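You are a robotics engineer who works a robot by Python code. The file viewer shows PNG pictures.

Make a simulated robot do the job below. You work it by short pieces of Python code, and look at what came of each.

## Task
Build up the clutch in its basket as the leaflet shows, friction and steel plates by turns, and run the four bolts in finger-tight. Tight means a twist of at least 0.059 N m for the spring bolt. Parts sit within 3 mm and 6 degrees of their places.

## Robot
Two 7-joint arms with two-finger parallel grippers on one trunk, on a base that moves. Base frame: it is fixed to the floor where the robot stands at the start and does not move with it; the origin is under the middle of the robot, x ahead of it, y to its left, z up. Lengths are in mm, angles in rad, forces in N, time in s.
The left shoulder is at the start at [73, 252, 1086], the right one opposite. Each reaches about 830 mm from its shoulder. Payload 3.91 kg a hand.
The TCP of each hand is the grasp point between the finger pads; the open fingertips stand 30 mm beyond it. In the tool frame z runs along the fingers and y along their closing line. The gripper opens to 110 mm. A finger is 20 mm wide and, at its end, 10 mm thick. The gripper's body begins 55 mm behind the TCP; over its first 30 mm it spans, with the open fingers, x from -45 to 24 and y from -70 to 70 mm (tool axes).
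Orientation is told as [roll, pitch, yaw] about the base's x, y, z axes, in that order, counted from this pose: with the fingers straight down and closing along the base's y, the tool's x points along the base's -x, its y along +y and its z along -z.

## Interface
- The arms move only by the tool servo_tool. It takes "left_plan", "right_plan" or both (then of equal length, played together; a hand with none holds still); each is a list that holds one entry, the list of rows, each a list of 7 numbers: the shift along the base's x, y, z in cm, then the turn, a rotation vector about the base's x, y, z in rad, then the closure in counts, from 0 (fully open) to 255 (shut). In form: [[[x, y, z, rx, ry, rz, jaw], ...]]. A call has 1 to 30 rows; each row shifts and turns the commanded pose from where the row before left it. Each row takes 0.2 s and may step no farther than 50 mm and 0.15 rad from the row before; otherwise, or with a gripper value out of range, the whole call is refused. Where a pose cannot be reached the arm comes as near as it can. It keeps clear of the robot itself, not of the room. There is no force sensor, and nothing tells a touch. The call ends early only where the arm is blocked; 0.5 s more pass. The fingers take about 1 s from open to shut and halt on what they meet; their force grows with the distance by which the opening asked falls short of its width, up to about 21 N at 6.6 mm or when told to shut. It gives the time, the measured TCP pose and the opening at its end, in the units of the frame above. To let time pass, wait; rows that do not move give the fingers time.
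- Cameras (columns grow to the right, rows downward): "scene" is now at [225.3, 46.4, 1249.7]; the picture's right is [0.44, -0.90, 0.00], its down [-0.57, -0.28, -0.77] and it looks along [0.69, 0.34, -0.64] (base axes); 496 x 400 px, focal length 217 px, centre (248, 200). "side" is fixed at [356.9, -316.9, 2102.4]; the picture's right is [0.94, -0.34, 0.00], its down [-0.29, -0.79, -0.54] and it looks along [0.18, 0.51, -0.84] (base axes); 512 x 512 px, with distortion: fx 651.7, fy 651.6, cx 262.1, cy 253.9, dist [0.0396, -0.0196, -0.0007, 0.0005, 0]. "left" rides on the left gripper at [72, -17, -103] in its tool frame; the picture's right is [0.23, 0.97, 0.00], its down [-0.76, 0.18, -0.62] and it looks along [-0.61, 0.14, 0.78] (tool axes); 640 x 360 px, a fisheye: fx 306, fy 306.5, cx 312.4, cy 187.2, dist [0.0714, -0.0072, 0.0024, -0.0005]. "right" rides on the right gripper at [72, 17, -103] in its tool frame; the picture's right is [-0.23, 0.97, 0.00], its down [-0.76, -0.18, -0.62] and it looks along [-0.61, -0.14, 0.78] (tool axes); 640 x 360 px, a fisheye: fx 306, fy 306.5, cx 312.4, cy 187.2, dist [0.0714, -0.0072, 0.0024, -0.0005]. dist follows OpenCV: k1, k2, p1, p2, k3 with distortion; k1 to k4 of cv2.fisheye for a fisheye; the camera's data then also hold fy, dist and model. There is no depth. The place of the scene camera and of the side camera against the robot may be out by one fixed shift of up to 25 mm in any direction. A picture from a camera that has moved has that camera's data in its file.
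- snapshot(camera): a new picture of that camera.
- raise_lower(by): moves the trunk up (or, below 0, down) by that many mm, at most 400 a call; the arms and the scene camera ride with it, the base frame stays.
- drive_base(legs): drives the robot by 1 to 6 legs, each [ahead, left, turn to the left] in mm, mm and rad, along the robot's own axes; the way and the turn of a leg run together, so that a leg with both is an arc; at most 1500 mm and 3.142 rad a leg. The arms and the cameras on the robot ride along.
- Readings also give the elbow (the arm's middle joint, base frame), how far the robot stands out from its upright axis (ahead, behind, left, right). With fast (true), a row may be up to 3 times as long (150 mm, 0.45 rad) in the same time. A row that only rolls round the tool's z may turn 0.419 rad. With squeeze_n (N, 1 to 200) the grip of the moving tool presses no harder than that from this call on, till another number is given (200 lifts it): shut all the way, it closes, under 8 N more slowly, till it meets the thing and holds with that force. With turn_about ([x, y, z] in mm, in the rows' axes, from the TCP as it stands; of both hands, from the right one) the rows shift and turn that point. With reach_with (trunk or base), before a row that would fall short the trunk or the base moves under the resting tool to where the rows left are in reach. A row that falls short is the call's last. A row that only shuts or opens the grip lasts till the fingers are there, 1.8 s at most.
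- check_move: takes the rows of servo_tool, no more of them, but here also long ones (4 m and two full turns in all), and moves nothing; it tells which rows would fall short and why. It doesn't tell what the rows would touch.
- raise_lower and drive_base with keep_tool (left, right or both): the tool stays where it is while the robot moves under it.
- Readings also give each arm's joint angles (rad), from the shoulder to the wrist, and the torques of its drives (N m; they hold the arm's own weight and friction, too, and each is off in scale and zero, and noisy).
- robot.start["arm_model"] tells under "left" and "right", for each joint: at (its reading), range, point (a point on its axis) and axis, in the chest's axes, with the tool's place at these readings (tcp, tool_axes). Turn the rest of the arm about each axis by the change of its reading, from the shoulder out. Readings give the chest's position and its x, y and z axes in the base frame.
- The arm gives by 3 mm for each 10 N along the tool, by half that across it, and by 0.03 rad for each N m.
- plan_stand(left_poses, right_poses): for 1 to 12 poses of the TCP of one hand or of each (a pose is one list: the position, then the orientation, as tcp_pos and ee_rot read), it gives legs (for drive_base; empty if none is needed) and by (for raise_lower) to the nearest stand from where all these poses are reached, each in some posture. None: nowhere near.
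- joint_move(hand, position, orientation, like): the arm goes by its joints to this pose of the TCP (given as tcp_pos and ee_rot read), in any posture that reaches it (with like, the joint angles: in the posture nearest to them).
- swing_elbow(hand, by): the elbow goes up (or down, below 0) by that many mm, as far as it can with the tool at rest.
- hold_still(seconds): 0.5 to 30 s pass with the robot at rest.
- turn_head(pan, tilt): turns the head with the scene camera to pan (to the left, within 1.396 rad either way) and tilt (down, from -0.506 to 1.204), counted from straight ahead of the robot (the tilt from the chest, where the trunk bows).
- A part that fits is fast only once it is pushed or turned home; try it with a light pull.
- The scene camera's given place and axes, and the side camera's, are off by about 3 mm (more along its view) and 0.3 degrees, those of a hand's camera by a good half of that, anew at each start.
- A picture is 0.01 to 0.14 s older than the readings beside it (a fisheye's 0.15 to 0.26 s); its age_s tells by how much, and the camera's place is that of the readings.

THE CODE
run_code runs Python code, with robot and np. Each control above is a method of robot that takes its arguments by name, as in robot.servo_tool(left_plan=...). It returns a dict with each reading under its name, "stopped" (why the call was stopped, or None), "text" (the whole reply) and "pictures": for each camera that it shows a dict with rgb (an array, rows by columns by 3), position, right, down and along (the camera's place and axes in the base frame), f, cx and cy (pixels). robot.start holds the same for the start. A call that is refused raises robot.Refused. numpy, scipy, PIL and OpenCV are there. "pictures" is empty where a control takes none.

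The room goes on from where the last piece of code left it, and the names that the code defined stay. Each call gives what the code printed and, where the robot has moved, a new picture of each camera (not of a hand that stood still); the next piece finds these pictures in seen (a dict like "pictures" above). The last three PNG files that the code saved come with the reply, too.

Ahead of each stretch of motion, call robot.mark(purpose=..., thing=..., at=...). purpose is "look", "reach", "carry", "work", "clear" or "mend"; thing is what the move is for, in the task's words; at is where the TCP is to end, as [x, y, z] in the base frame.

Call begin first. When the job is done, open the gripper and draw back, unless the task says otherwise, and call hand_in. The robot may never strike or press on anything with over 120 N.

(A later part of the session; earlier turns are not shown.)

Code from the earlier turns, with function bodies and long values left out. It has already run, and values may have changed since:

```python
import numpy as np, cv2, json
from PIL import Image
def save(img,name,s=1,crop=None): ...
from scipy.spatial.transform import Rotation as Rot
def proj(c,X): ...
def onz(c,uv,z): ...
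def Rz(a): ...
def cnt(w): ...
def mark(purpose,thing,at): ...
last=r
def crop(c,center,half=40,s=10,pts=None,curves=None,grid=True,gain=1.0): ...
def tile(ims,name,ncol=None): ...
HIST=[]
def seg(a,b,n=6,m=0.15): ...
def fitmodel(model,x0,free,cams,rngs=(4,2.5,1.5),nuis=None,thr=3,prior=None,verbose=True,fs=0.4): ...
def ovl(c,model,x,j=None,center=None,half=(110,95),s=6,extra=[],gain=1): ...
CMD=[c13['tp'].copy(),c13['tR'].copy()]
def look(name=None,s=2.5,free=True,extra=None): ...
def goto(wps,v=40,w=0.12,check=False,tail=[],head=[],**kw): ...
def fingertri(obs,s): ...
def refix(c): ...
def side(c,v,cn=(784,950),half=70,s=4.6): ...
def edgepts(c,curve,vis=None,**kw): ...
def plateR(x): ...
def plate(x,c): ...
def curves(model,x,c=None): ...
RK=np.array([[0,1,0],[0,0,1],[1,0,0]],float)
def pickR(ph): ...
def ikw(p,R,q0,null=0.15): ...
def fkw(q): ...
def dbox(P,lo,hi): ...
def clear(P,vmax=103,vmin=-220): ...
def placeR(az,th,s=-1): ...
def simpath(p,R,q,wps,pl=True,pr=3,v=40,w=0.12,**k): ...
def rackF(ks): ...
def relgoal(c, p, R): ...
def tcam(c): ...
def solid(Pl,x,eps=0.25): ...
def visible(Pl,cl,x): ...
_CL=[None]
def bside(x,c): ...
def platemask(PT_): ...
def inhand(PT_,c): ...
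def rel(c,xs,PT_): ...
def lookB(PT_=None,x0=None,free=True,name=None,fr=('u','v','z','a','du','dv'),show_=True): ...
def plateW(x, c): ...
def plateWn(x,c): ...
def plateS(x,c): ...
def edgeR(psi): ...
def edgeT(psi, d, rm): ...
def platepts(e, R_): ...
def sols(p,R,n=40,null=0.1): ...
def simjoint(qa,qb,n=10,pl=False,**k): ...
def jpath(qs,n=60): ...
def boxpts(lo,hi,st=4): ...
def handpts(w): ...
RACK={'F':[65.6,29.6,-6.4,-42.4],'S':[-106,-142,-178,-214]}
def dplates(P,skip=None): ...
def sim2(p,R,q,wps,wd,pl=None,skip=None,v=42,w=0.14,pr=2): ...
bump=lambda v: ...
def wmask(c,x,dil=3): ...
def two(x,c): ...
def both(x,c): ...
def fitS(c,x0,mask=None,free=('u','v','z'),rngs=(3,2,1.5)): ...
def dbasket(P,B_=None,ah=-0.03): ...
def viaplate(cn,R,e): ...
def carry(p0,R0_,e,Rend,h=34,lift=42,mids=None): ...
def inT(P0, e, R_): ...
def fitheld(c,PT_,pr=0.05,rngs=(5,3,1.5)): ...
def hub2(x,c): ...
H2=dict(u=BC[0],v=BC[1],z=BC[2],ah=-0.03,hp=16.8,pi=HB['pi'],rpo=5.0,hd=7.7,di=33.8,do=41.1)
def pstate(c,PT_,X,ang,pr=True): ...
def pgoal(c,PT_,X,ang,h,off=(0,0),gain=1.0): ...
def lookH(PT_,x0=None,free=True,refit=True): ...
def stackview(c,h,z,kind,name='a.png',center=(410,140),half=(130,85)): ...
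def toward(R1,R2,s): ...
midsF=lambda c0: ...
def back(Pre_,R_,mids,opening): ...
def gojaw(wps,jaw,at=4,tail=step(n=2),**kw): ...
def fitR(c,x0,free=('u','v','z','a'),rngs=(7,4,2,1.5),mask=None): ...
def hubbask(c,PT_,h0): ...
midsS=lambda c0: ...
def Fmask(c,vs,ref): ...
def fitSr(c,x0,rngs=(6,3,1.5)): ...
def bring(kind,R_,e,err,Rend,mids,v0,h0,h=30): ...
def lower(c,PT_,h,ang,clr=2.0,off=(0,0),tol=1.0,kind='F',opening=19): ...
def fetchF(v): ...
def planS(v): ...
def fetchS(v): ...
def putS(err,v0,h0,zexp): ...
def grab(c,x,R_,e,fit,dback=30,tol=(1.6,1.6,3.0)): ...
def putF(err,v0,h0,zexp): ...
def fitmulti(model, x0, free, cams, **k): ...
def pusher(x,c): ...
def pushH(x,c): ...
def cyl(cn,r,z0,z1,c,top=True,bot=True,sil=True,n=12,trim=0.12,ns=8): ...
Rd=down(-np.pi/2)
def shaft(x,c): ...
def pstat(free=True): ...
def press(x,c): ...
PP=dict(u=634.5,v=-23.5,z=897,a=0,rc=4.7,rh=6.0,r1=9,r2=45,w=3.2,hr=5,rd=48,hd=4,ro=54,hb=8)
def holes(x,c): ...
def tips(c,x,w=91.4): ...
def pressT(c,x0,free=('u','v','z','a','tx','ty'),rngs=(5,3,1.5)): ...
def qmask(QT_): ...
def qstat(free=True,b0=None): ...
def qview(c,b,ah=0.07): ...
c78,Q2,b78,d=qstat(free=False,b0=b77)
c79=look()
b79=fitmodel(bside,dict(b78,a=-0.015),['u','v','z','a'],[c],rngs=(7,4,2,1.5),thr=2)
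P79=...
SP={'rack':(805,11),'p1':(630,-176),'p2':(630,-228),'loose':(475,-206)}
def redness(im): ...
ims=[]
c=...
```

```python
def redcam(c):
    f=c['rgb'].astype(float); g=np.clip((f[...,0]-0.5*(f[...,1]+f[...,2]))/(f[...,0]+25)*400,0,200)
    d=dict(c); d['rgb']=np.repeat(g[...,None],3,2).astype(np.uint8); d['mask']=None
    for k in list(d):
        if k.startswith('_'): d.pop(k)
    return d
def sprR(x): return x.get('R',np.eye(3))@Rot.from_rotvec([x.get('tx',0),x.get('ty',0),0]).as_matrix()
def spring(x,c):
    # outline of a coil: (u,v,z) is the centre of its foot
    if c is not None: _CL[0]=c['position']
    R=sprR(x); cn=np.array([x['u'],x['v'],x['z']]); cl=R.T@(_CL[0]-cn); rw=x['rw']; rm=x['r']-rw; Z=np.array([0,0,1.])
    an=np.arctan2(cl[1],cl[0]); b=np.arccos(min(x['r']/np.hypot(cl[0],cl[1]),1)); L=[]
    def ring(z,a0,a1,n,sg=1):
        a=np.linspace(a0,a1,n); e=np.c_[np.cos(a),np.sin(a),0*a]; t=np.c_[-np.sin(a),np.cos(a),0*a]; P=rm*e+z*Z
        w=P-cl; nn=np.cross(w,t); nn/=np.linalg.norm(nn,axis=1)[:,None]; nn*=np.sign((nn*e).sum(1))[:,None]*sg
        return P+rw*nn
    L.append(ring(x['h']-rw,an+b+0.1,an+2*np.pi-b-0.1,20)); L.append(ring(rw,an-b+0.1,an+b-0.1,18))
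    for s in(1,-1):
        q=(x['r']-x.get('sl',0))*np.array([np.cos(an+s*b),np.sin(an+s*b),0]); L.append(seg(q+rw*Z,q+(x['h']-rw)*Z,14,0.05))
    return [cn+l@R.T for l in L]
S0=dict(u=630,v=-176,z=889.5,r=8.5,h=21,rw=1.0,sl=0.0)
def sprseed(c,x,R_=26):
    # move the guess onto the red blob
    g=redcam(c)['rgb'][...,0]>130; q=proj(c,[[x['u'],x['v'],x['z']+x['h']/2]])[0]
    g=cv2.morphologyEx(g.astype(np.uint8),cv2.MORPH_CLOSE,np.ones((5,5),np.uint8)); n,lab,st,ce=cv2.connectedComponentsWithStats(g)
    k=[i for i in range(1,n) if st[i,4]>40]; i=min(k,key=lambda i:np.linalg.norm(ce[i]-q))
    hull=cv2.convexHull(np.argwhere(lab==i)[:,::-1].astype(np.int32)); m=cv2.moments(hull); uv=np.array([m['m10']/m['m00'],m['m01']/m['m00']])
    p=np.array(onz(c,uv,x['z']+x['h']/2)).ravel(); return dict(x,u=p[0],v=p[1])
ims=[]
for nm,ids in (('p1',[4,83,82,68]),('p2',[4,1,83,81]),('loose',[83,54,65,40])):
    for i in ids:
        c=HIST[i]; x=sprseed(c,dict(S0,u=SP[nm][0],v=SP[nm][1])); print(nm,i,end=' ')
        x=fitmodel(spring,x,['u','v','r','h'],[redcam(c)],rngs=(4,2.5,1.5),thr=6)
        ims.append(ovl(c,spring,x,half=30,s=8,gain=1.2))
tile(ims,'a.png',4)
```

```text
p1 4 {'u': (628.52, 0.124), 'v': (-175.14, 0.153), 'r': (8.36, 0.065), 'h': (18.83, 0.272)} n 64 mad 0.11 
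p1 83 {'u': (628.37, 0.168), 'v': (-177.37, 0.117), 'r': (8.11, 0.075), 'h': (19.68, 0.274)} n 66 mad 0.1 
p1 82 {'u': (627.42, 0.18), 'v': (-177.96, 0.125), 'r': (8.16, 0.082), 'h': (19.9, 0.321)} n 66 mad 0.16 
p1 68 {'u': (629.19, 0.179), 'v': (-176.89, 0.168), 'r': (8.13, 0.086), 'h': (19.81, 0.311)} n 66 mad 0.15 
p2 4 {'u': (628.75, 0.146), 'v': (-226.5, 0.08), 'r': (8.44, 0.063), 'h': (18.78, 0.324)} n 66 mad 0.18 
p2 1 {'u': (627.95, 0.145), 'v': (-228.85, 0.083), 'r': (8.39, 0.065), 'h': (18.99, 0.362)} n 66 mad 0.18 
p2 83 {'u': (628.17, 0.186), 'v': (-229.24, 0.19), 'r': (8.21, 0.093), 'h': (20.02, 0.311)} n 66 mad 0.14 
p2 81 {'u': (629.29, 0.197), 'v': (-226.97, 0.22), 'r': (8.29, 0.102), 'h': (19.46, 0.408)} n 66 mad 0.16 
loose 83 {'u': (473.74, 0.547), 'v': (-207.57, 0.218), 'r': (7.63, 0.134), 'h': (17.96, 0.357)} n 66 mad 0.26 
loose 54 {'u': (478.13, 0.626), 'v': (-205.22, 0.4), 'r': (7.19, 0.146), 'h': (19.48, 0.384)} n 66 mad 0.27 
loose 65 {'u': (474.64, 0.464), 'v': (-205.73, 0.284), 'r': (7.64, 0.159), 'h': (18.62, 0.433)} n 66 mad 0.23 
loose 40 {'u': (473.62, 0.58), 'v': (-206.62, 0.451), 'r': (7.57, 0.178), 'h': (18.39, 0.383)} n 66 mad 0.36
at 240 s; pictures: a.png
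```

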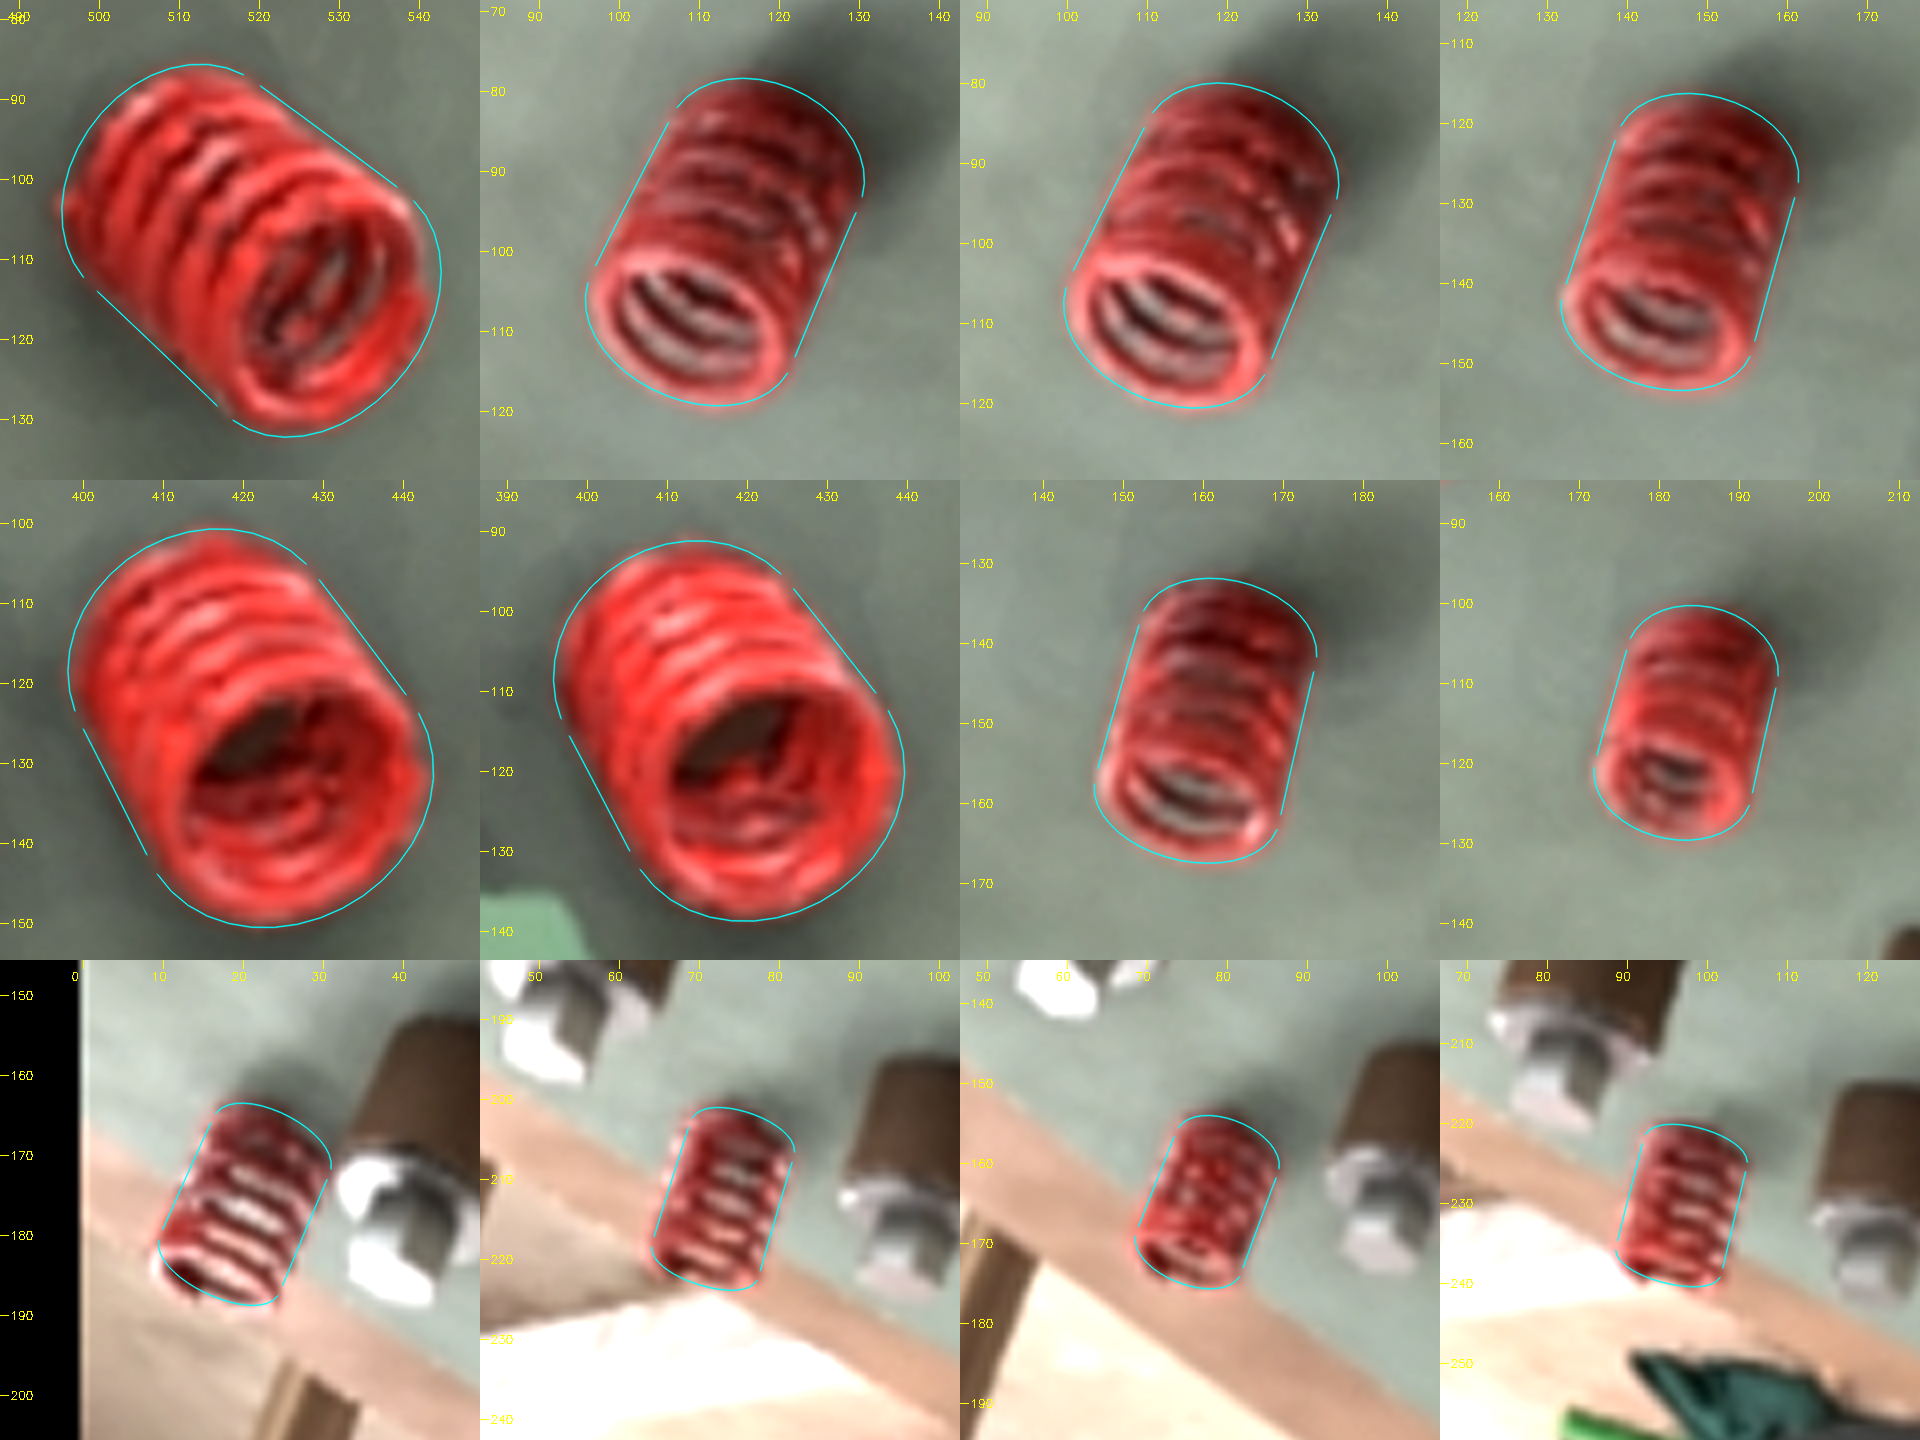

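```python
S0.update(r=8.15,h=19.5)
ims=[]
for i in (104,105,106):
    c=HIST[i]; x=sprseed(c,dict(S0,u=805,v=11)); 
    rc=redcam(c); mk=np.zeros(rc['rgb'].shape[:2],np.uint8); mk[:{104:9,105:12,106:12}[i]]=1; rc['mask']=mk
    x=fitmodel(spring,x,['u','v'],[rc],rngs=(4,2.5,1.5),thr=6); print(c['tp'].round(1))
    ims.append(ovl(c,spring,x,center=(540,50),half=(100,55),s=8,gain=1.8))
tile(ims[:2],'a.png',1)
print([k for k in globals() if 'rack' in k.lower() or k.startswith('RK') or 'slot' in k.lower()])
for i in (5,6,32,34): print(i,HIST[i]['tp'].round(0),proj(HIST[i],[[805,11,900]]).round(0))
tile([crop(HIST[i],proj(HIST[i],[[795,11,900]])[0],(60,60),8,gain=1.5) for i in (5,6,32,34)],'b.png',2)
```

```text
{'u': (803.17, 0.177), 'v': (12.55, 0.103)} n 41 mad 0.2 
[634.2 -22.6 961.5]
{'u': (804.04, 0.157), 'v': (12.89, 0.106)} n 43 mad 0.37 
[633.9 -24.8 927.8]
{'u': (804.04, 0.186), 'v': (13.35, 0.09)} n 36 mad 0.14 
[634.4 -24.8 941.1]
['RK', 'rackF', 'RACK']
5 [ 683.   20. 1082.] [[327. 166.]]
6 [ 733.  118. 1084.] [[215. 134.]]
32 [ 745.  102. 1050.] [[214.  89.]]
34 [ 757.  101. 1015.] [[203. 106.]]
at 240 s; pictures: a.png, b.png
```

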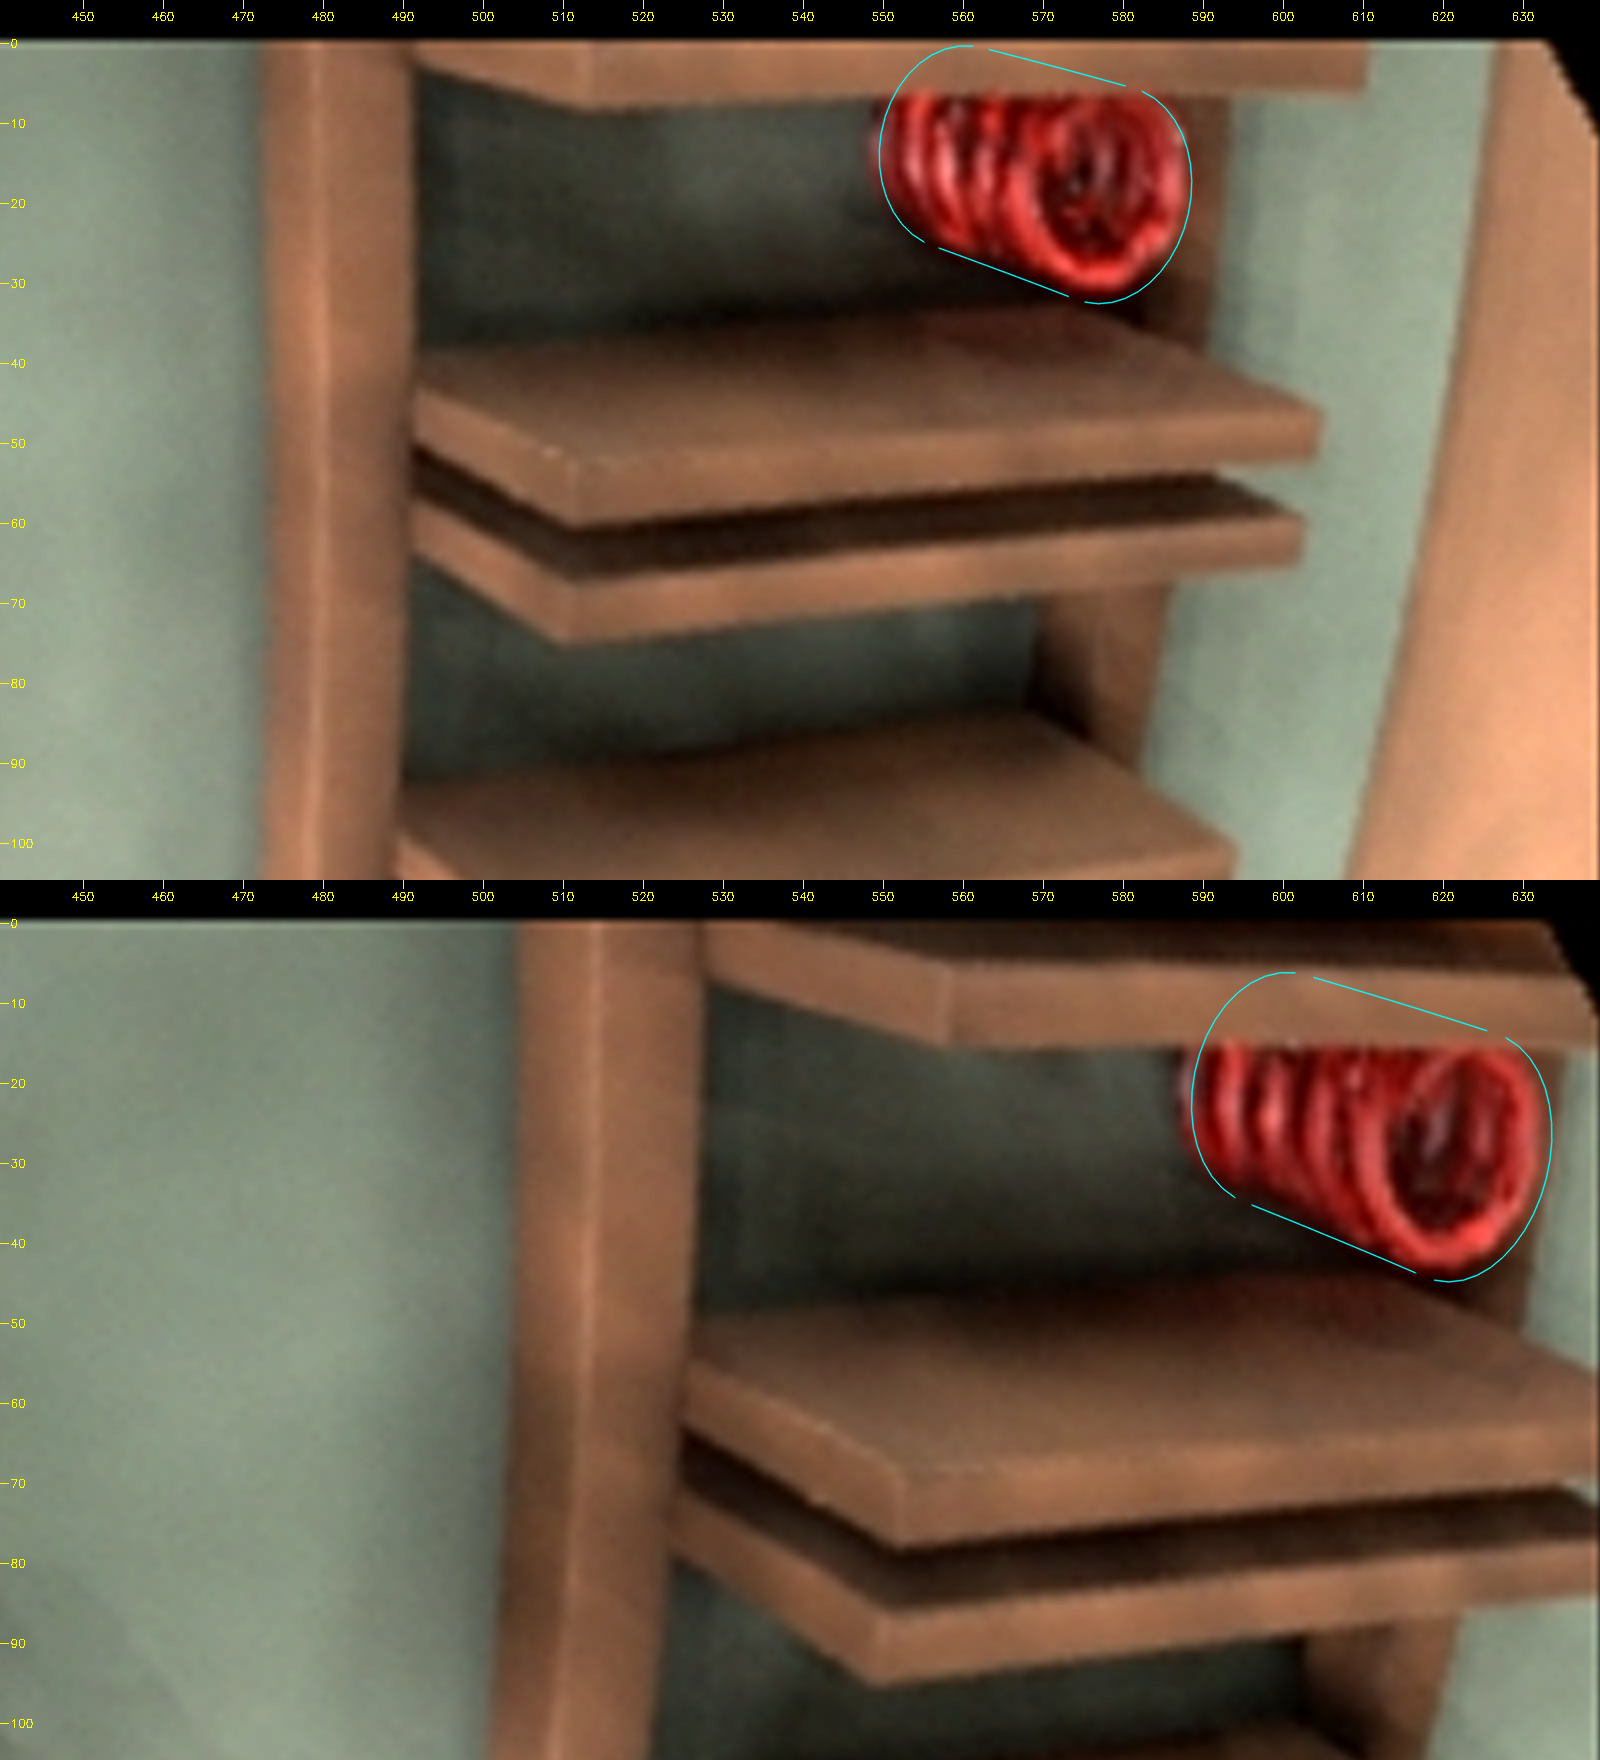

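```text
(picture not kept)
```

```python
print(RK if not callable(RK) else 'fn'); print(RACK); 
def bay(x,c):
    R=Rz(x['a']); o=np.array([x['u'],x['v'],0]); L=[]; g=x['g']/2; t=x['t']; s=x['s']; l=x['l']/2; zt=x['zt']; z0=x['z0']; zr=z0+x['hr']
    S=lambda p,q,n=14: L.append(seg(np.array(p,float),np.array(q,float),n,0.06))
    for y in (g,g+t,g+t+s,-g,-g-t,-g-t-s,-g-2*t-s): S((-l,y,zt),(l,y,zt))
    S((-l+8,-g,z0),(l-25,-g,z0))
    for y0,y1 in((g,g+t),(-g,-g-t),(-g-t-s,-g-2*t-s)):
        for e in(-l,l): S((e,y0,zt),(e,y1,zt),4)
        for y in(y0,y1): S((-l,y,zt),(-l,y,zr+3),8)
    S((l,-g,zt),(l,-g,zr+2),8)
    for y0,y1 in((-60,-28),(-11,11)):
        S((x['b1'],y0,zr),(x['b1'],y1,zr),10)
    S((x['b0'],-44,zr),(x['b0'],-30,zr),8); S((x['b0'],-44,z0),(x['b0'],-30,z0),8)
    for uu,z in((x['f0'],z0),(x['f0'],zr),(x['f1'],zr)): S((uu,-50,z),(uu,20,z),20)
    return [o+k@R.T for k in L]
BY=dict(u=783.5,v=11.6,a=0,g=24,t=4,s=4,l=77,zt=920,z0=889.5,hr=8,b0=31,b1=39,f0=-47,f1=-39)
tile([ovl(HIST[i],bay,BY,center=(540,50),half=(100,55),s=8,gain=1.8) for i in (104,105)],'a.png',1)
```

```text
[[0. 1. 0.]
 [0. 0. 1.]
 [1. 0. 0.]]
{'F': [], 'S': []}
at 240 s; pictures: a.png
```

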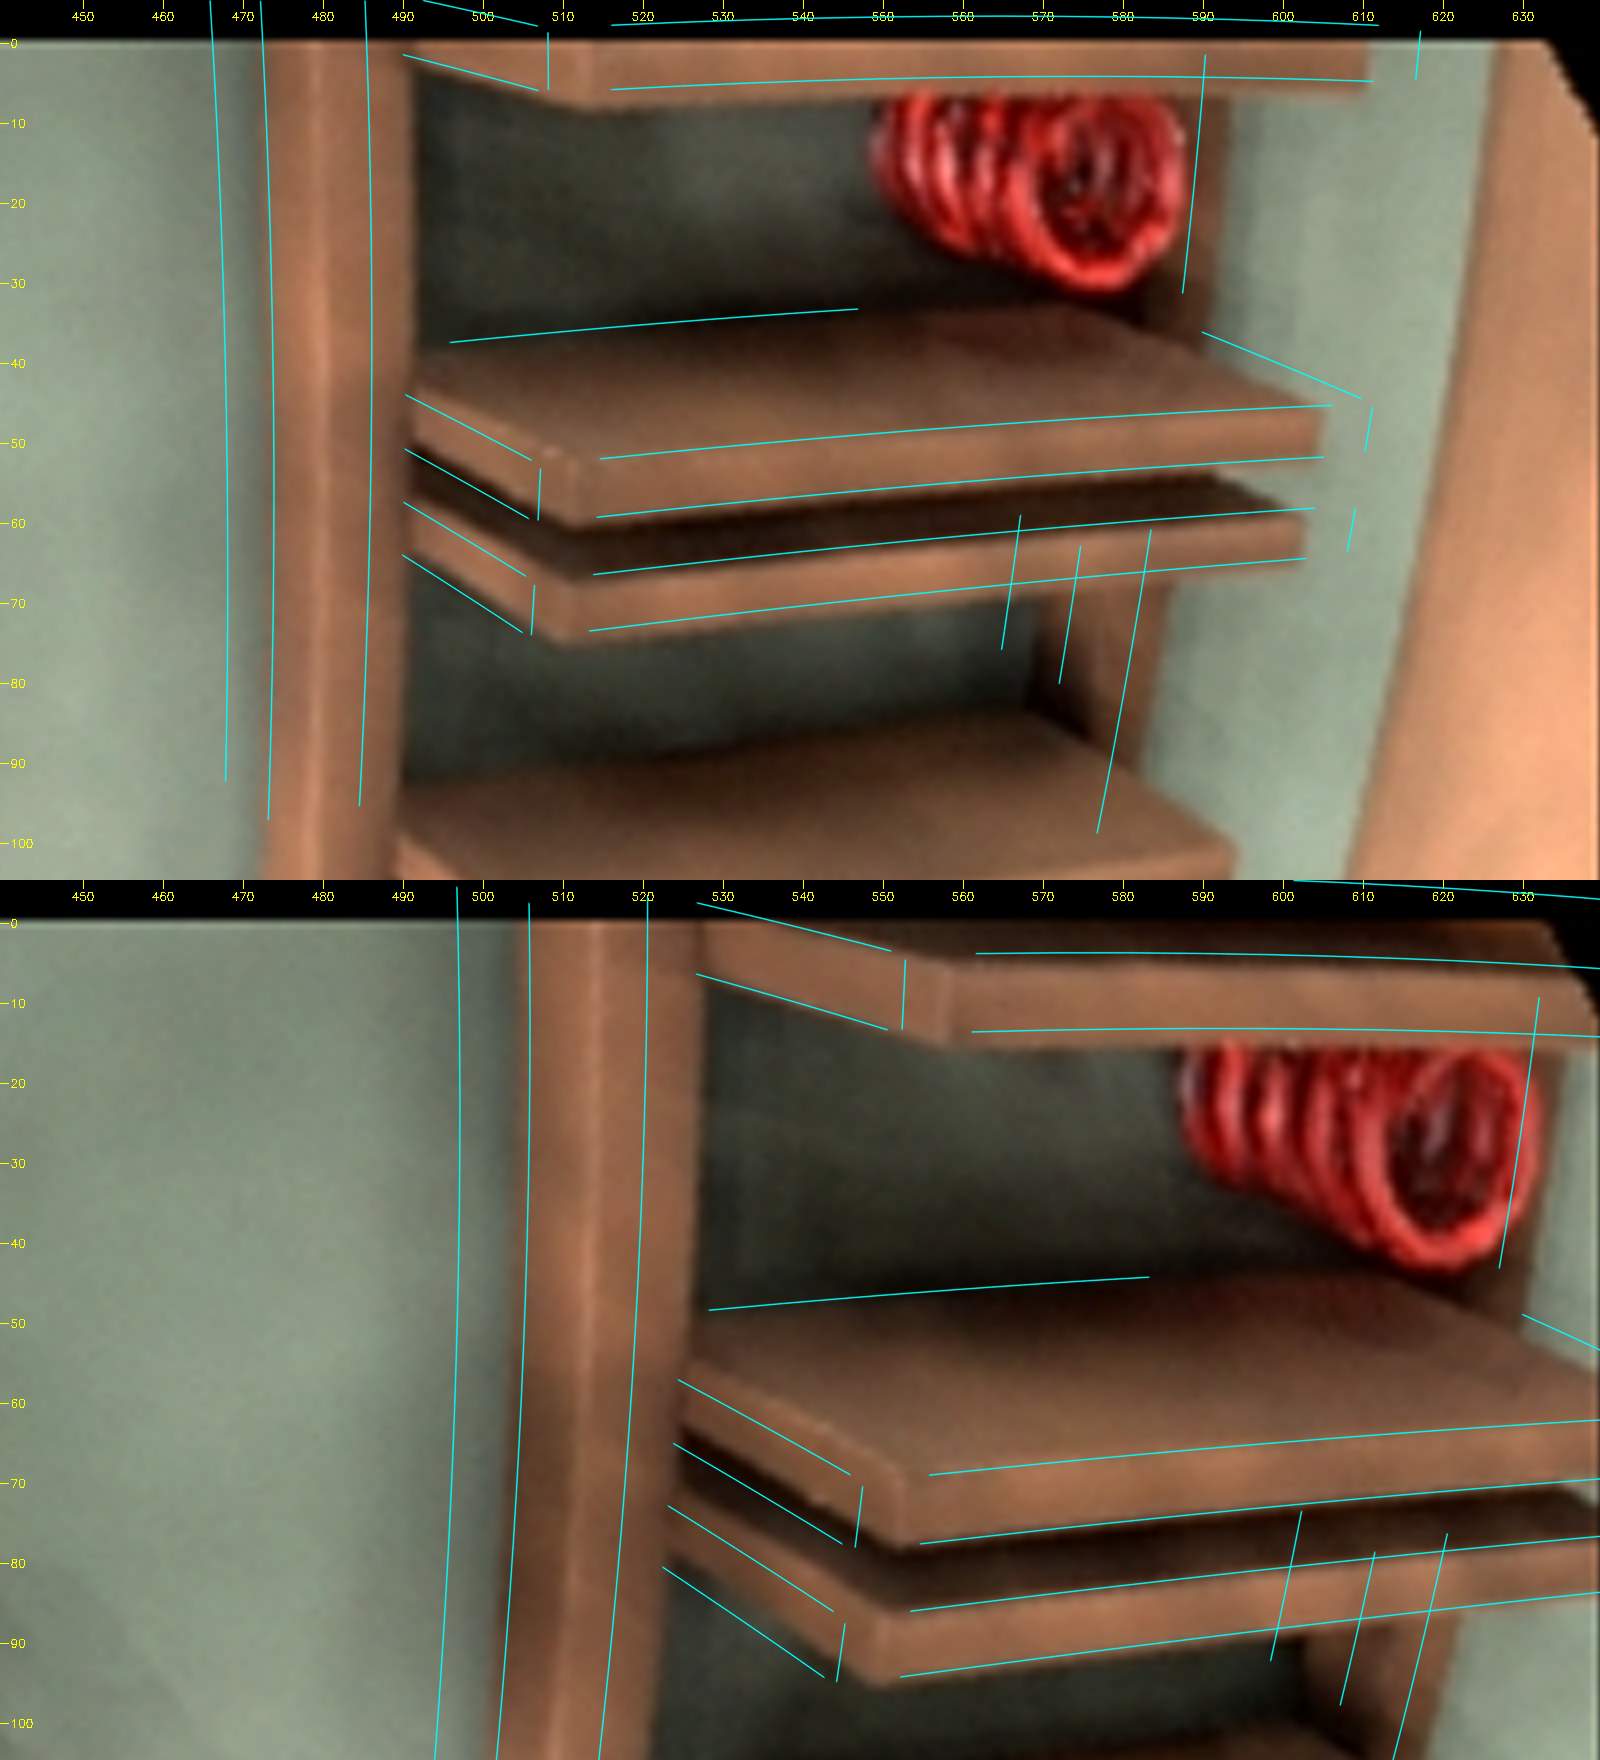

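```python
BY.update(u=782.5,v=11.0,g=23.5,l=68,b0=35,b1=43,f0=-43,f1=-35)
cs=[]
for i in (104,105,106):
    c=dict(HIST[i]); r=redcam(c)['rgb'][...,0]>175; c['mask']=cv2.dilate(r.astype(np.uint8),np.ones((5,5),np.uint8))*(np.arange(640)[None,:]>540).astype(np.uint8); cs.append(c)
BY1=fitmodel(bay,BY,['u','v','a','g','t','s','l','zt','hr','b0','b1','f0','f1'],cs,rngs=(3,2,1.5),thr=1.5,nuis=0.7)
tile([ovl(cs[j],bay,BY1,j=j,center=(540,50),half=(100,55),s=8,gain=1.8) for j in (0,1)],'a.png',1)
```

```text
{'u': (784.57, 0.642), 'v': (10.58, 0.477), 'a': (-0.002, 0.002), 'g': (23.2, 0.095), 't': (4.45, 0.049), 's': (4.01, 0.064), 'l': (69.76, 0.294), 'zt': (917.95, 0.243), 'hr': (7.62, 0.135), 'b0': (34.17, 0.306), 'b1': (42.55, 0.33), 'f0': (-43.93, 0.269), 'f1': (-35.89, 0.271)} n 650 mad 0.14 [[0.6, 0.1, -0.3], [-0.1, -0.1, -0.0], [-0.5, -0.1, 0.3]]
at 240 s; pictures: a.png
```

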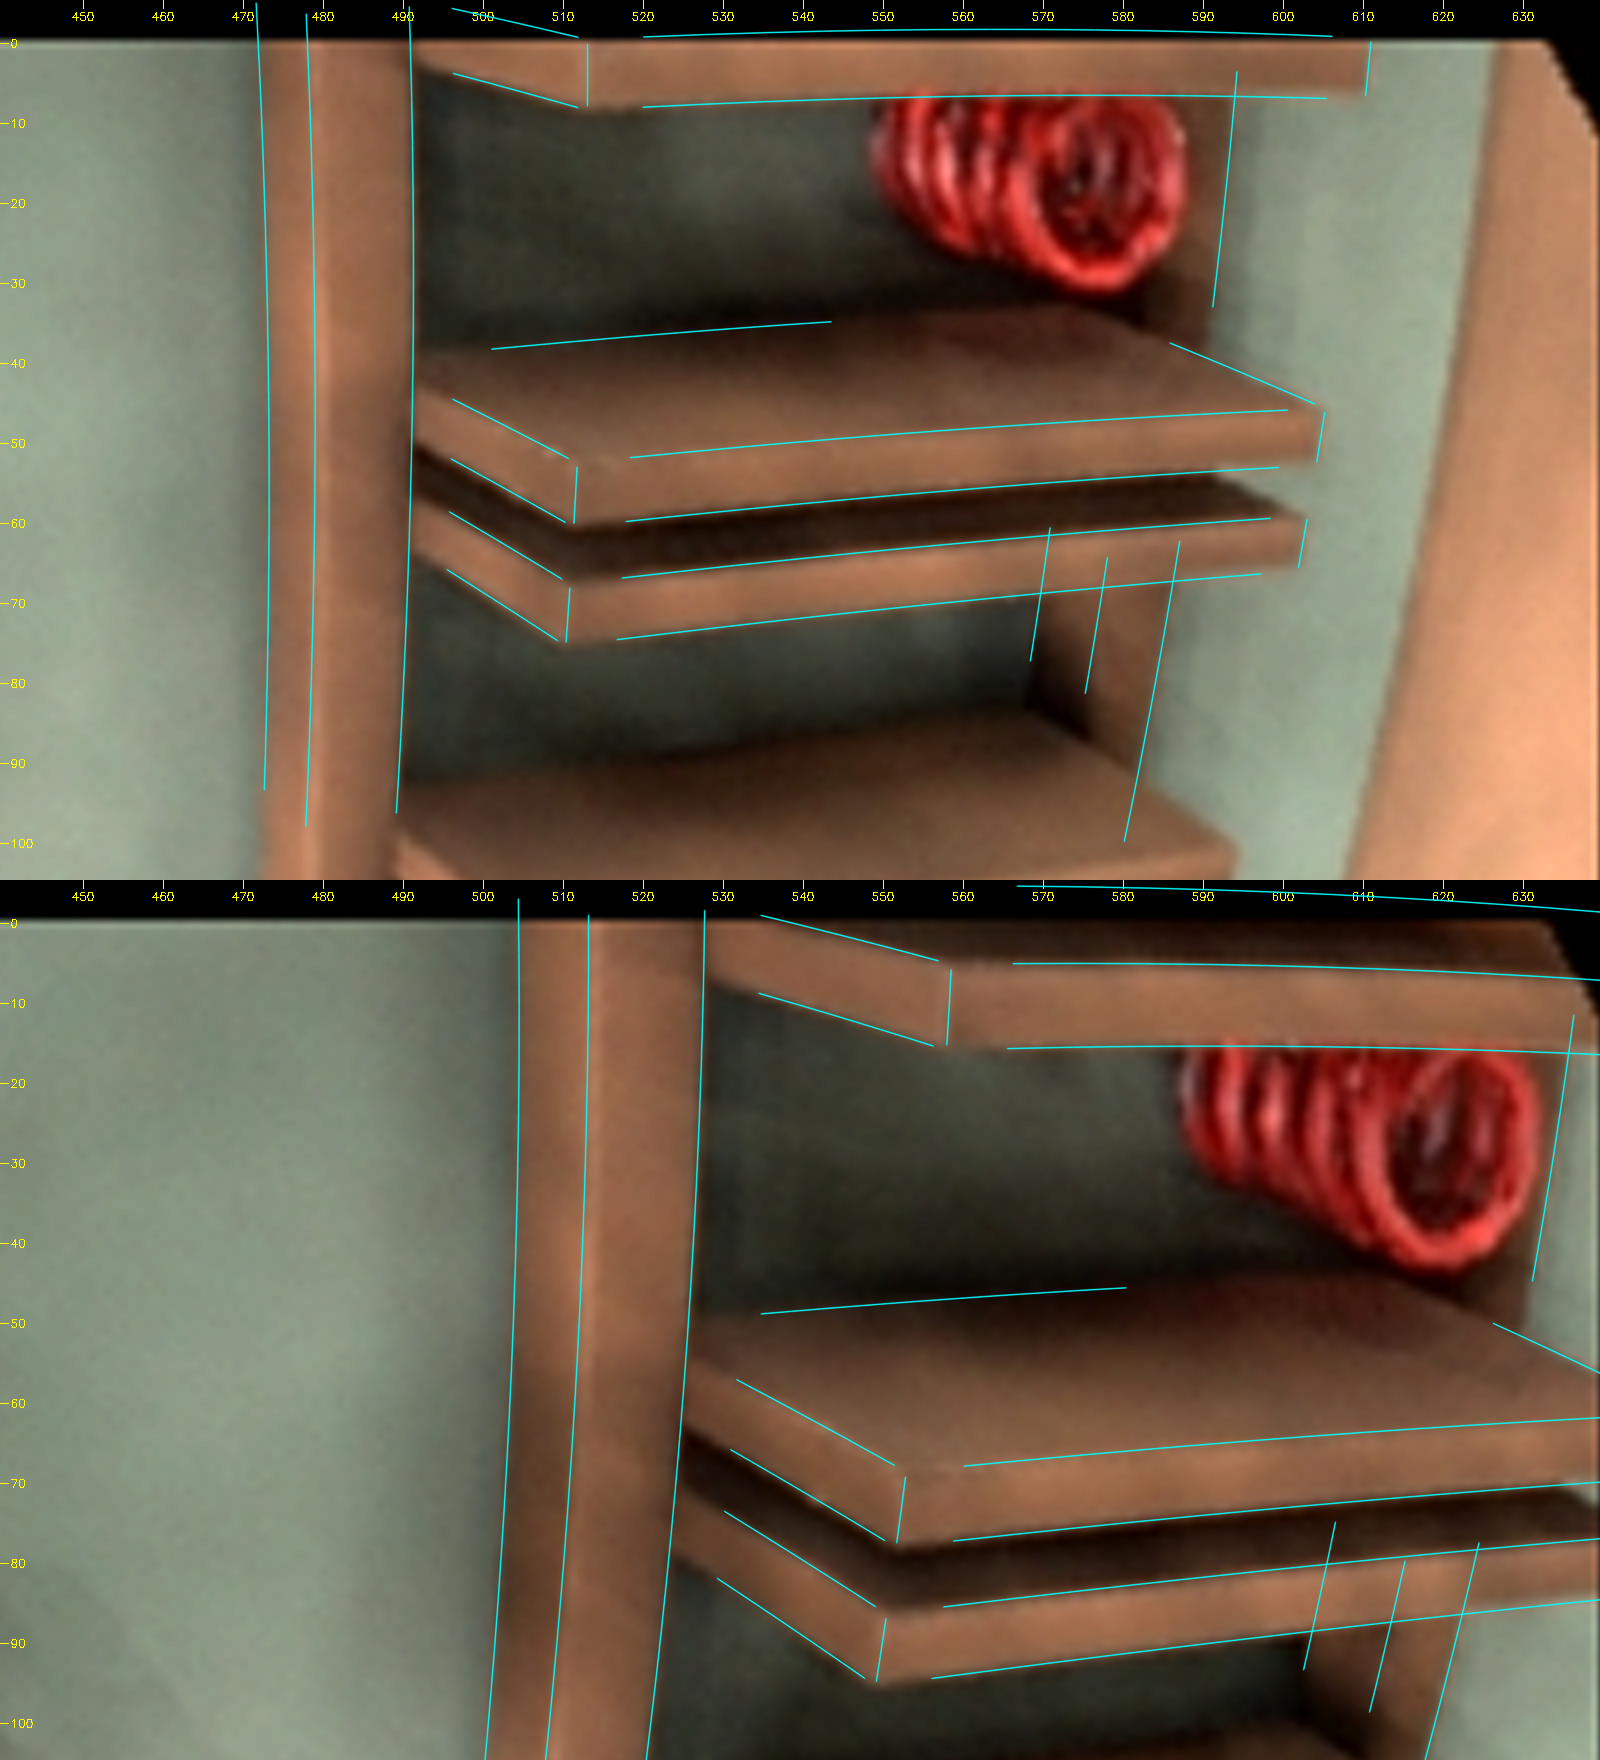

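```python
q=np.array(last['right_joint angles'])
for wps in ([(np.array([822,270,1028.]),Rd,None,42),(np.array([803.7,10.6,964.]),Rd,None,42),(np.array([803.7,10.6,930.]),Rd,None,42)],
            [(np.array([790,240,1028.]),Rd,None,42),(np.array([628.5,-177,955.]),Rd,None,42),(np.array([628.5,-177,930.]),Rd,None,42)],
            [(np.array([780,240,1028.]),Rd,None,42),(np.array([474.5,-206,960.]),Rd,None,42),(np.array([474.5,-206,930.]),Rd,None,42)]):
    goto(wps,check=True)
```

```text
11 every row is in reach
16 every row is in reach
18 every row is in reach
at 240 s; pictures: scene, side
```

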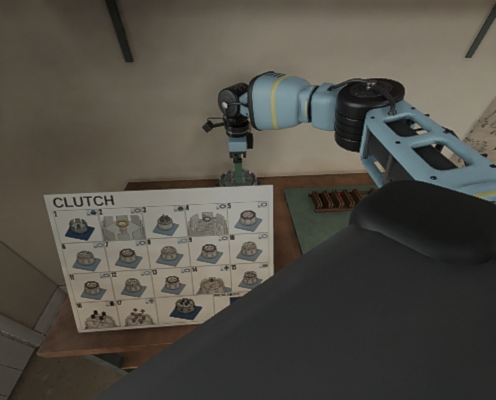

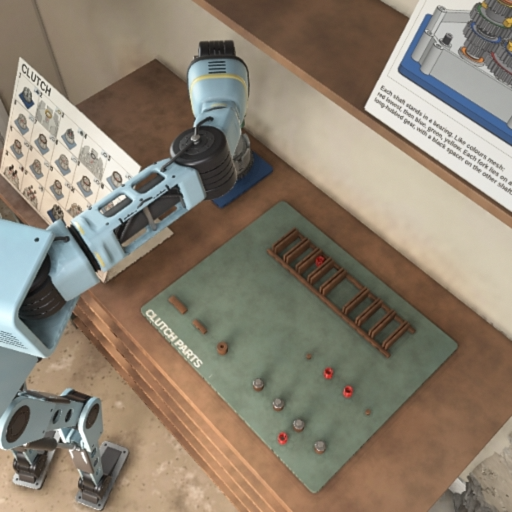

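```python
wps=[(np.array([825,270,1028.]),Rd,None,42),(np.array([804.0,10.6,958.]),Rd,None,42)]
sim2(CMD[0],CMD[1],last['right_joint angles'],wps,60,pr=0)
mark('reach','spring',(804,10.6,930))
gojaw(wps,cnt(27),at=2)
c80=look()
save(c80['rgb'][0:260,150:470],'a.png',5)
```

```text
min {'rack': 28, 'walls': 6, 'bask': 14, 'leaf': 119, 'table': 39, 'wall': 40} rows 10
right t 242.3 T [801.7   9.  958.2] rpy [-0.004, 0.002, -1.574] open 26.9 q [ 1.84  1.42 -1.92  1.3  -1.48  1.29 -1.17] elb [ 516.  -81. 1234.] stop None {}
look 113 tcp [802.46   9.71 958.19] [-0.0032, 0.0037, -1.5736] meas-cmd [-1.54 -0.89  0.19] [0.0037, 0.0032, -0.0028]
at 242 s; pictures: scene, right, side, a.png
```

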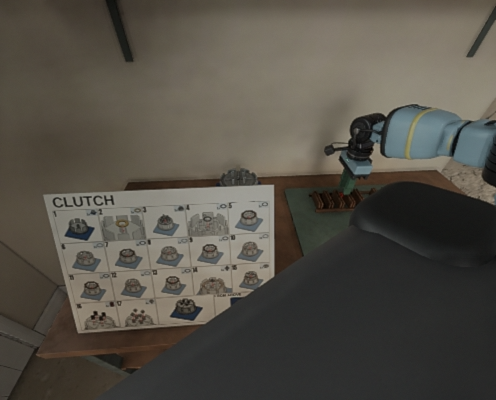

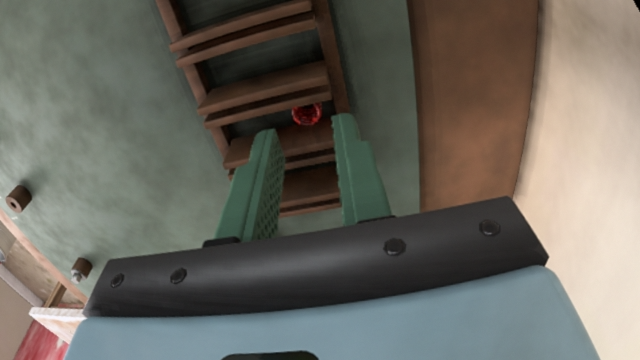

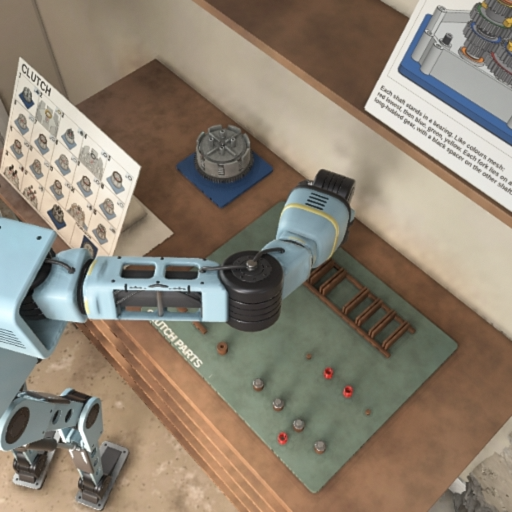

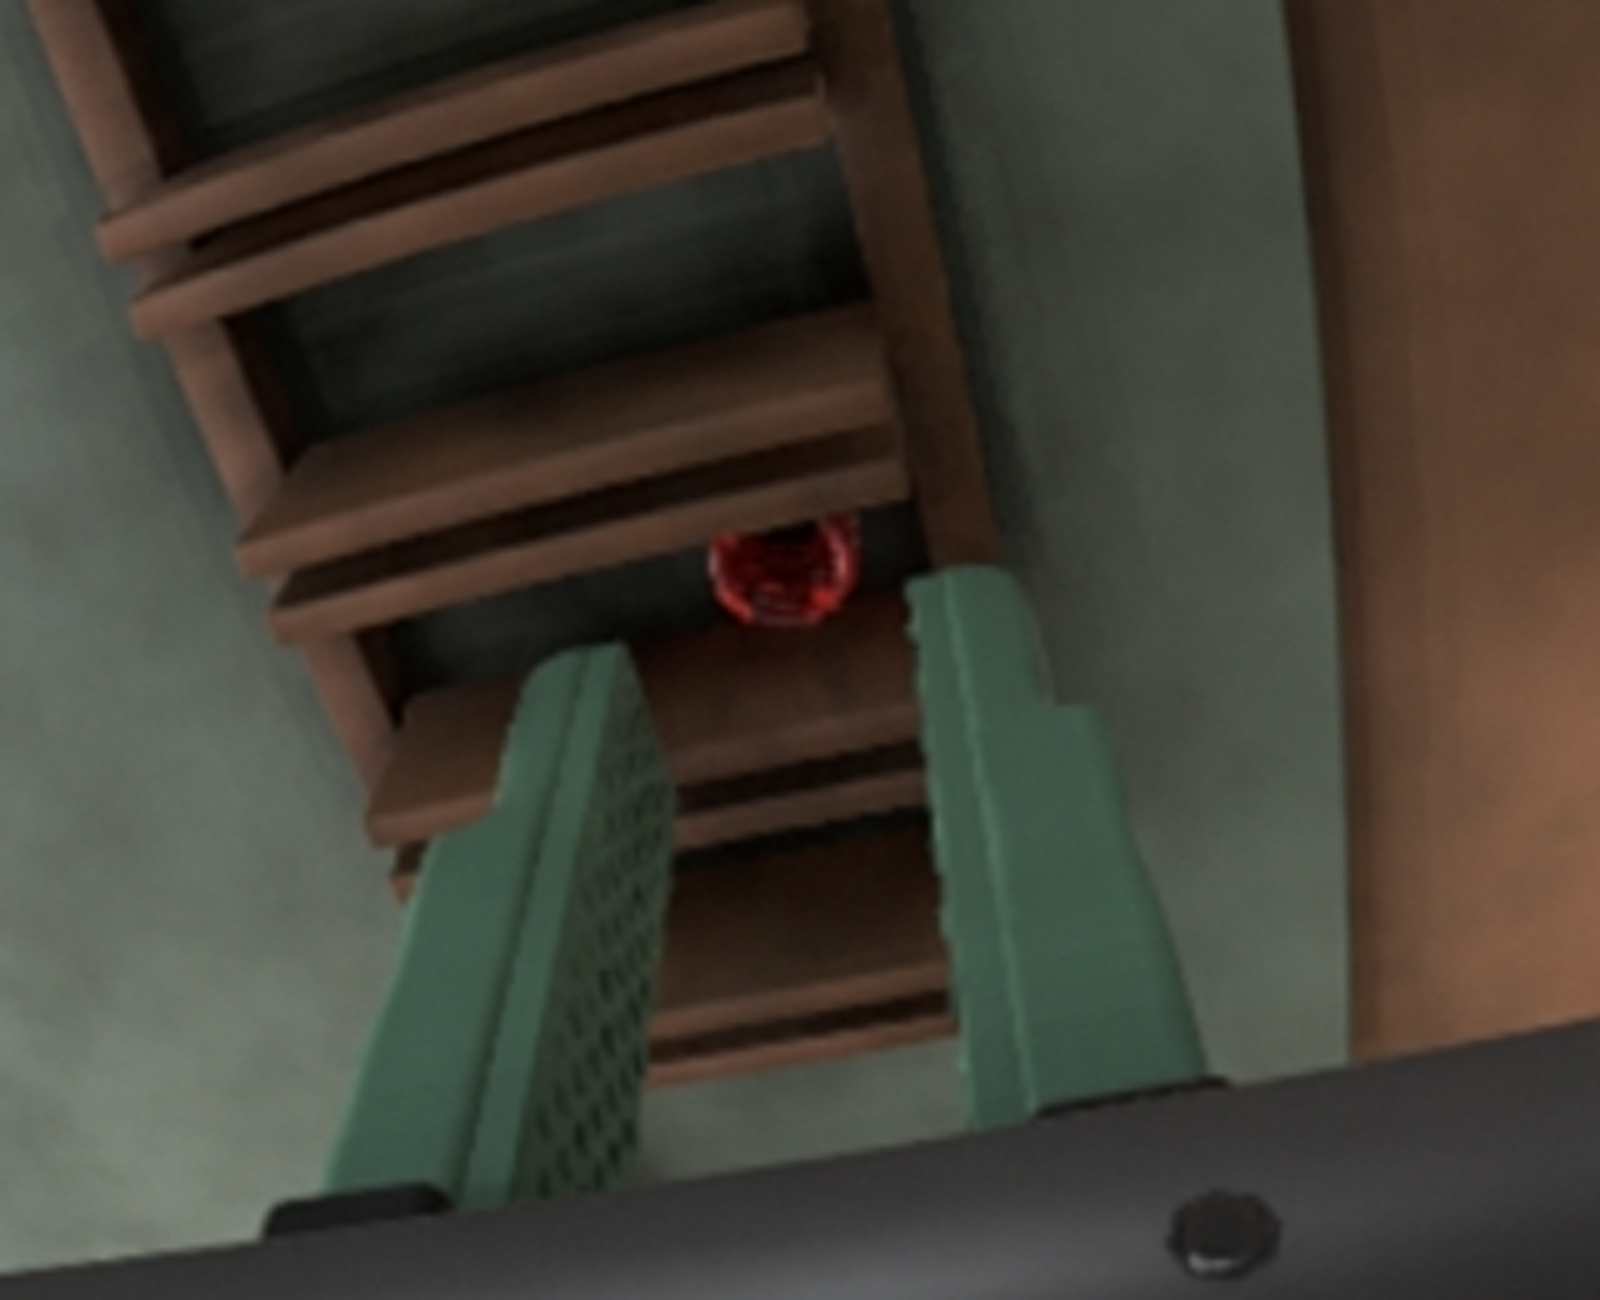

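```python
def bay2(x,c):
    R=Rz(x['a']); o=np.array([x['u'],x['v'],0]); L=[]; g=x['g']/2; t=x['t']; s=x['s']; l=x['l']/2; zt=x['zt']; z0=zt-x['H']; zr=z0+x['hr']; P=x['g']+2*t+s
    S=lambda p,q,n=14: L.append(seg(np.array(p,float),np.array(q,float),n,0.06))
    for k in (0,1):
        for y in (g,g+t,g+t+s,g+2*t+s): S((-l,y+k*P,zt),(l,y+k*P,zt),20)
        for y0,y1 in((g,g+t),(g+t+s,g+2*t+s)):
            for e in(-l,l): S((e,y0+k*P,zt),(e,y1+k*P,zt),4)
    for y in (-g,-g-t,-g-t-s,-g-2*t-s): S((-l,y,zt),(l,y,zt),30)
    S((-l+3,g+2*t+s,z0),(l-3,g+2*t+s,z0))
    S((x['b1'],0,zr),(x['b1'],80,zr),20); S((x['f0'],-5,zr),(x['f0'],80,zr),20)
    return [o+k@R.T for k in L]
c=c80
Y=fitmodel(bay2,dict(BY1,H=28.5),['u','v','zt','a'],[c],rngs=(4,2,1.5),thr=1.5)
Y2=fitmodel(bay2,dict(Y),['u','v','zt','a','g','t','s','l'],[c],rngs=(2,1.5),thr=1.5,prior={'zt':(Y['zt'],0.5)})
rc=redcam(c); mk=np.zeros((360,640),np.uint8); mk[:107]=1; rc['mask']=mk
x=fitmodel(spring,dict(S0,u=803.5,v=12.5,z=Y['zt']-28.5),['u','v'],[rc],rngs=(4,2.5,1.5),thr=6)
Image.fromarray(ovl(c,lambda x_,c_: bay2(Y,c_)+spring(x,c_),x,center=(280,90),half=(110,90),s=7,gain=1.6)).save('a.png')
```

```text
{'u': (783.63, 0.081), 'v': (11.59, 0.041), 'zt': (917.8, 0.121), 'a': (-0.0, 0.001)} n 280 mad 0.14 
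{'u': (783.58, 0.091), 'v': (11.46, 0.144), 'zt': (917.54, 0.286), 'a': (-0.0, 0.001), 'g': (23.24, 0.084), 't': (4.49, 0.048), 's': (3.966, 0.067), 'l': (70.19, 0.236)} n 282 mad 0.13 
{'u': (803.1, 0.119), 'v': (14.04, 0.167)} n 24 mad 0.08
at 242 s; pictures: a.png
```

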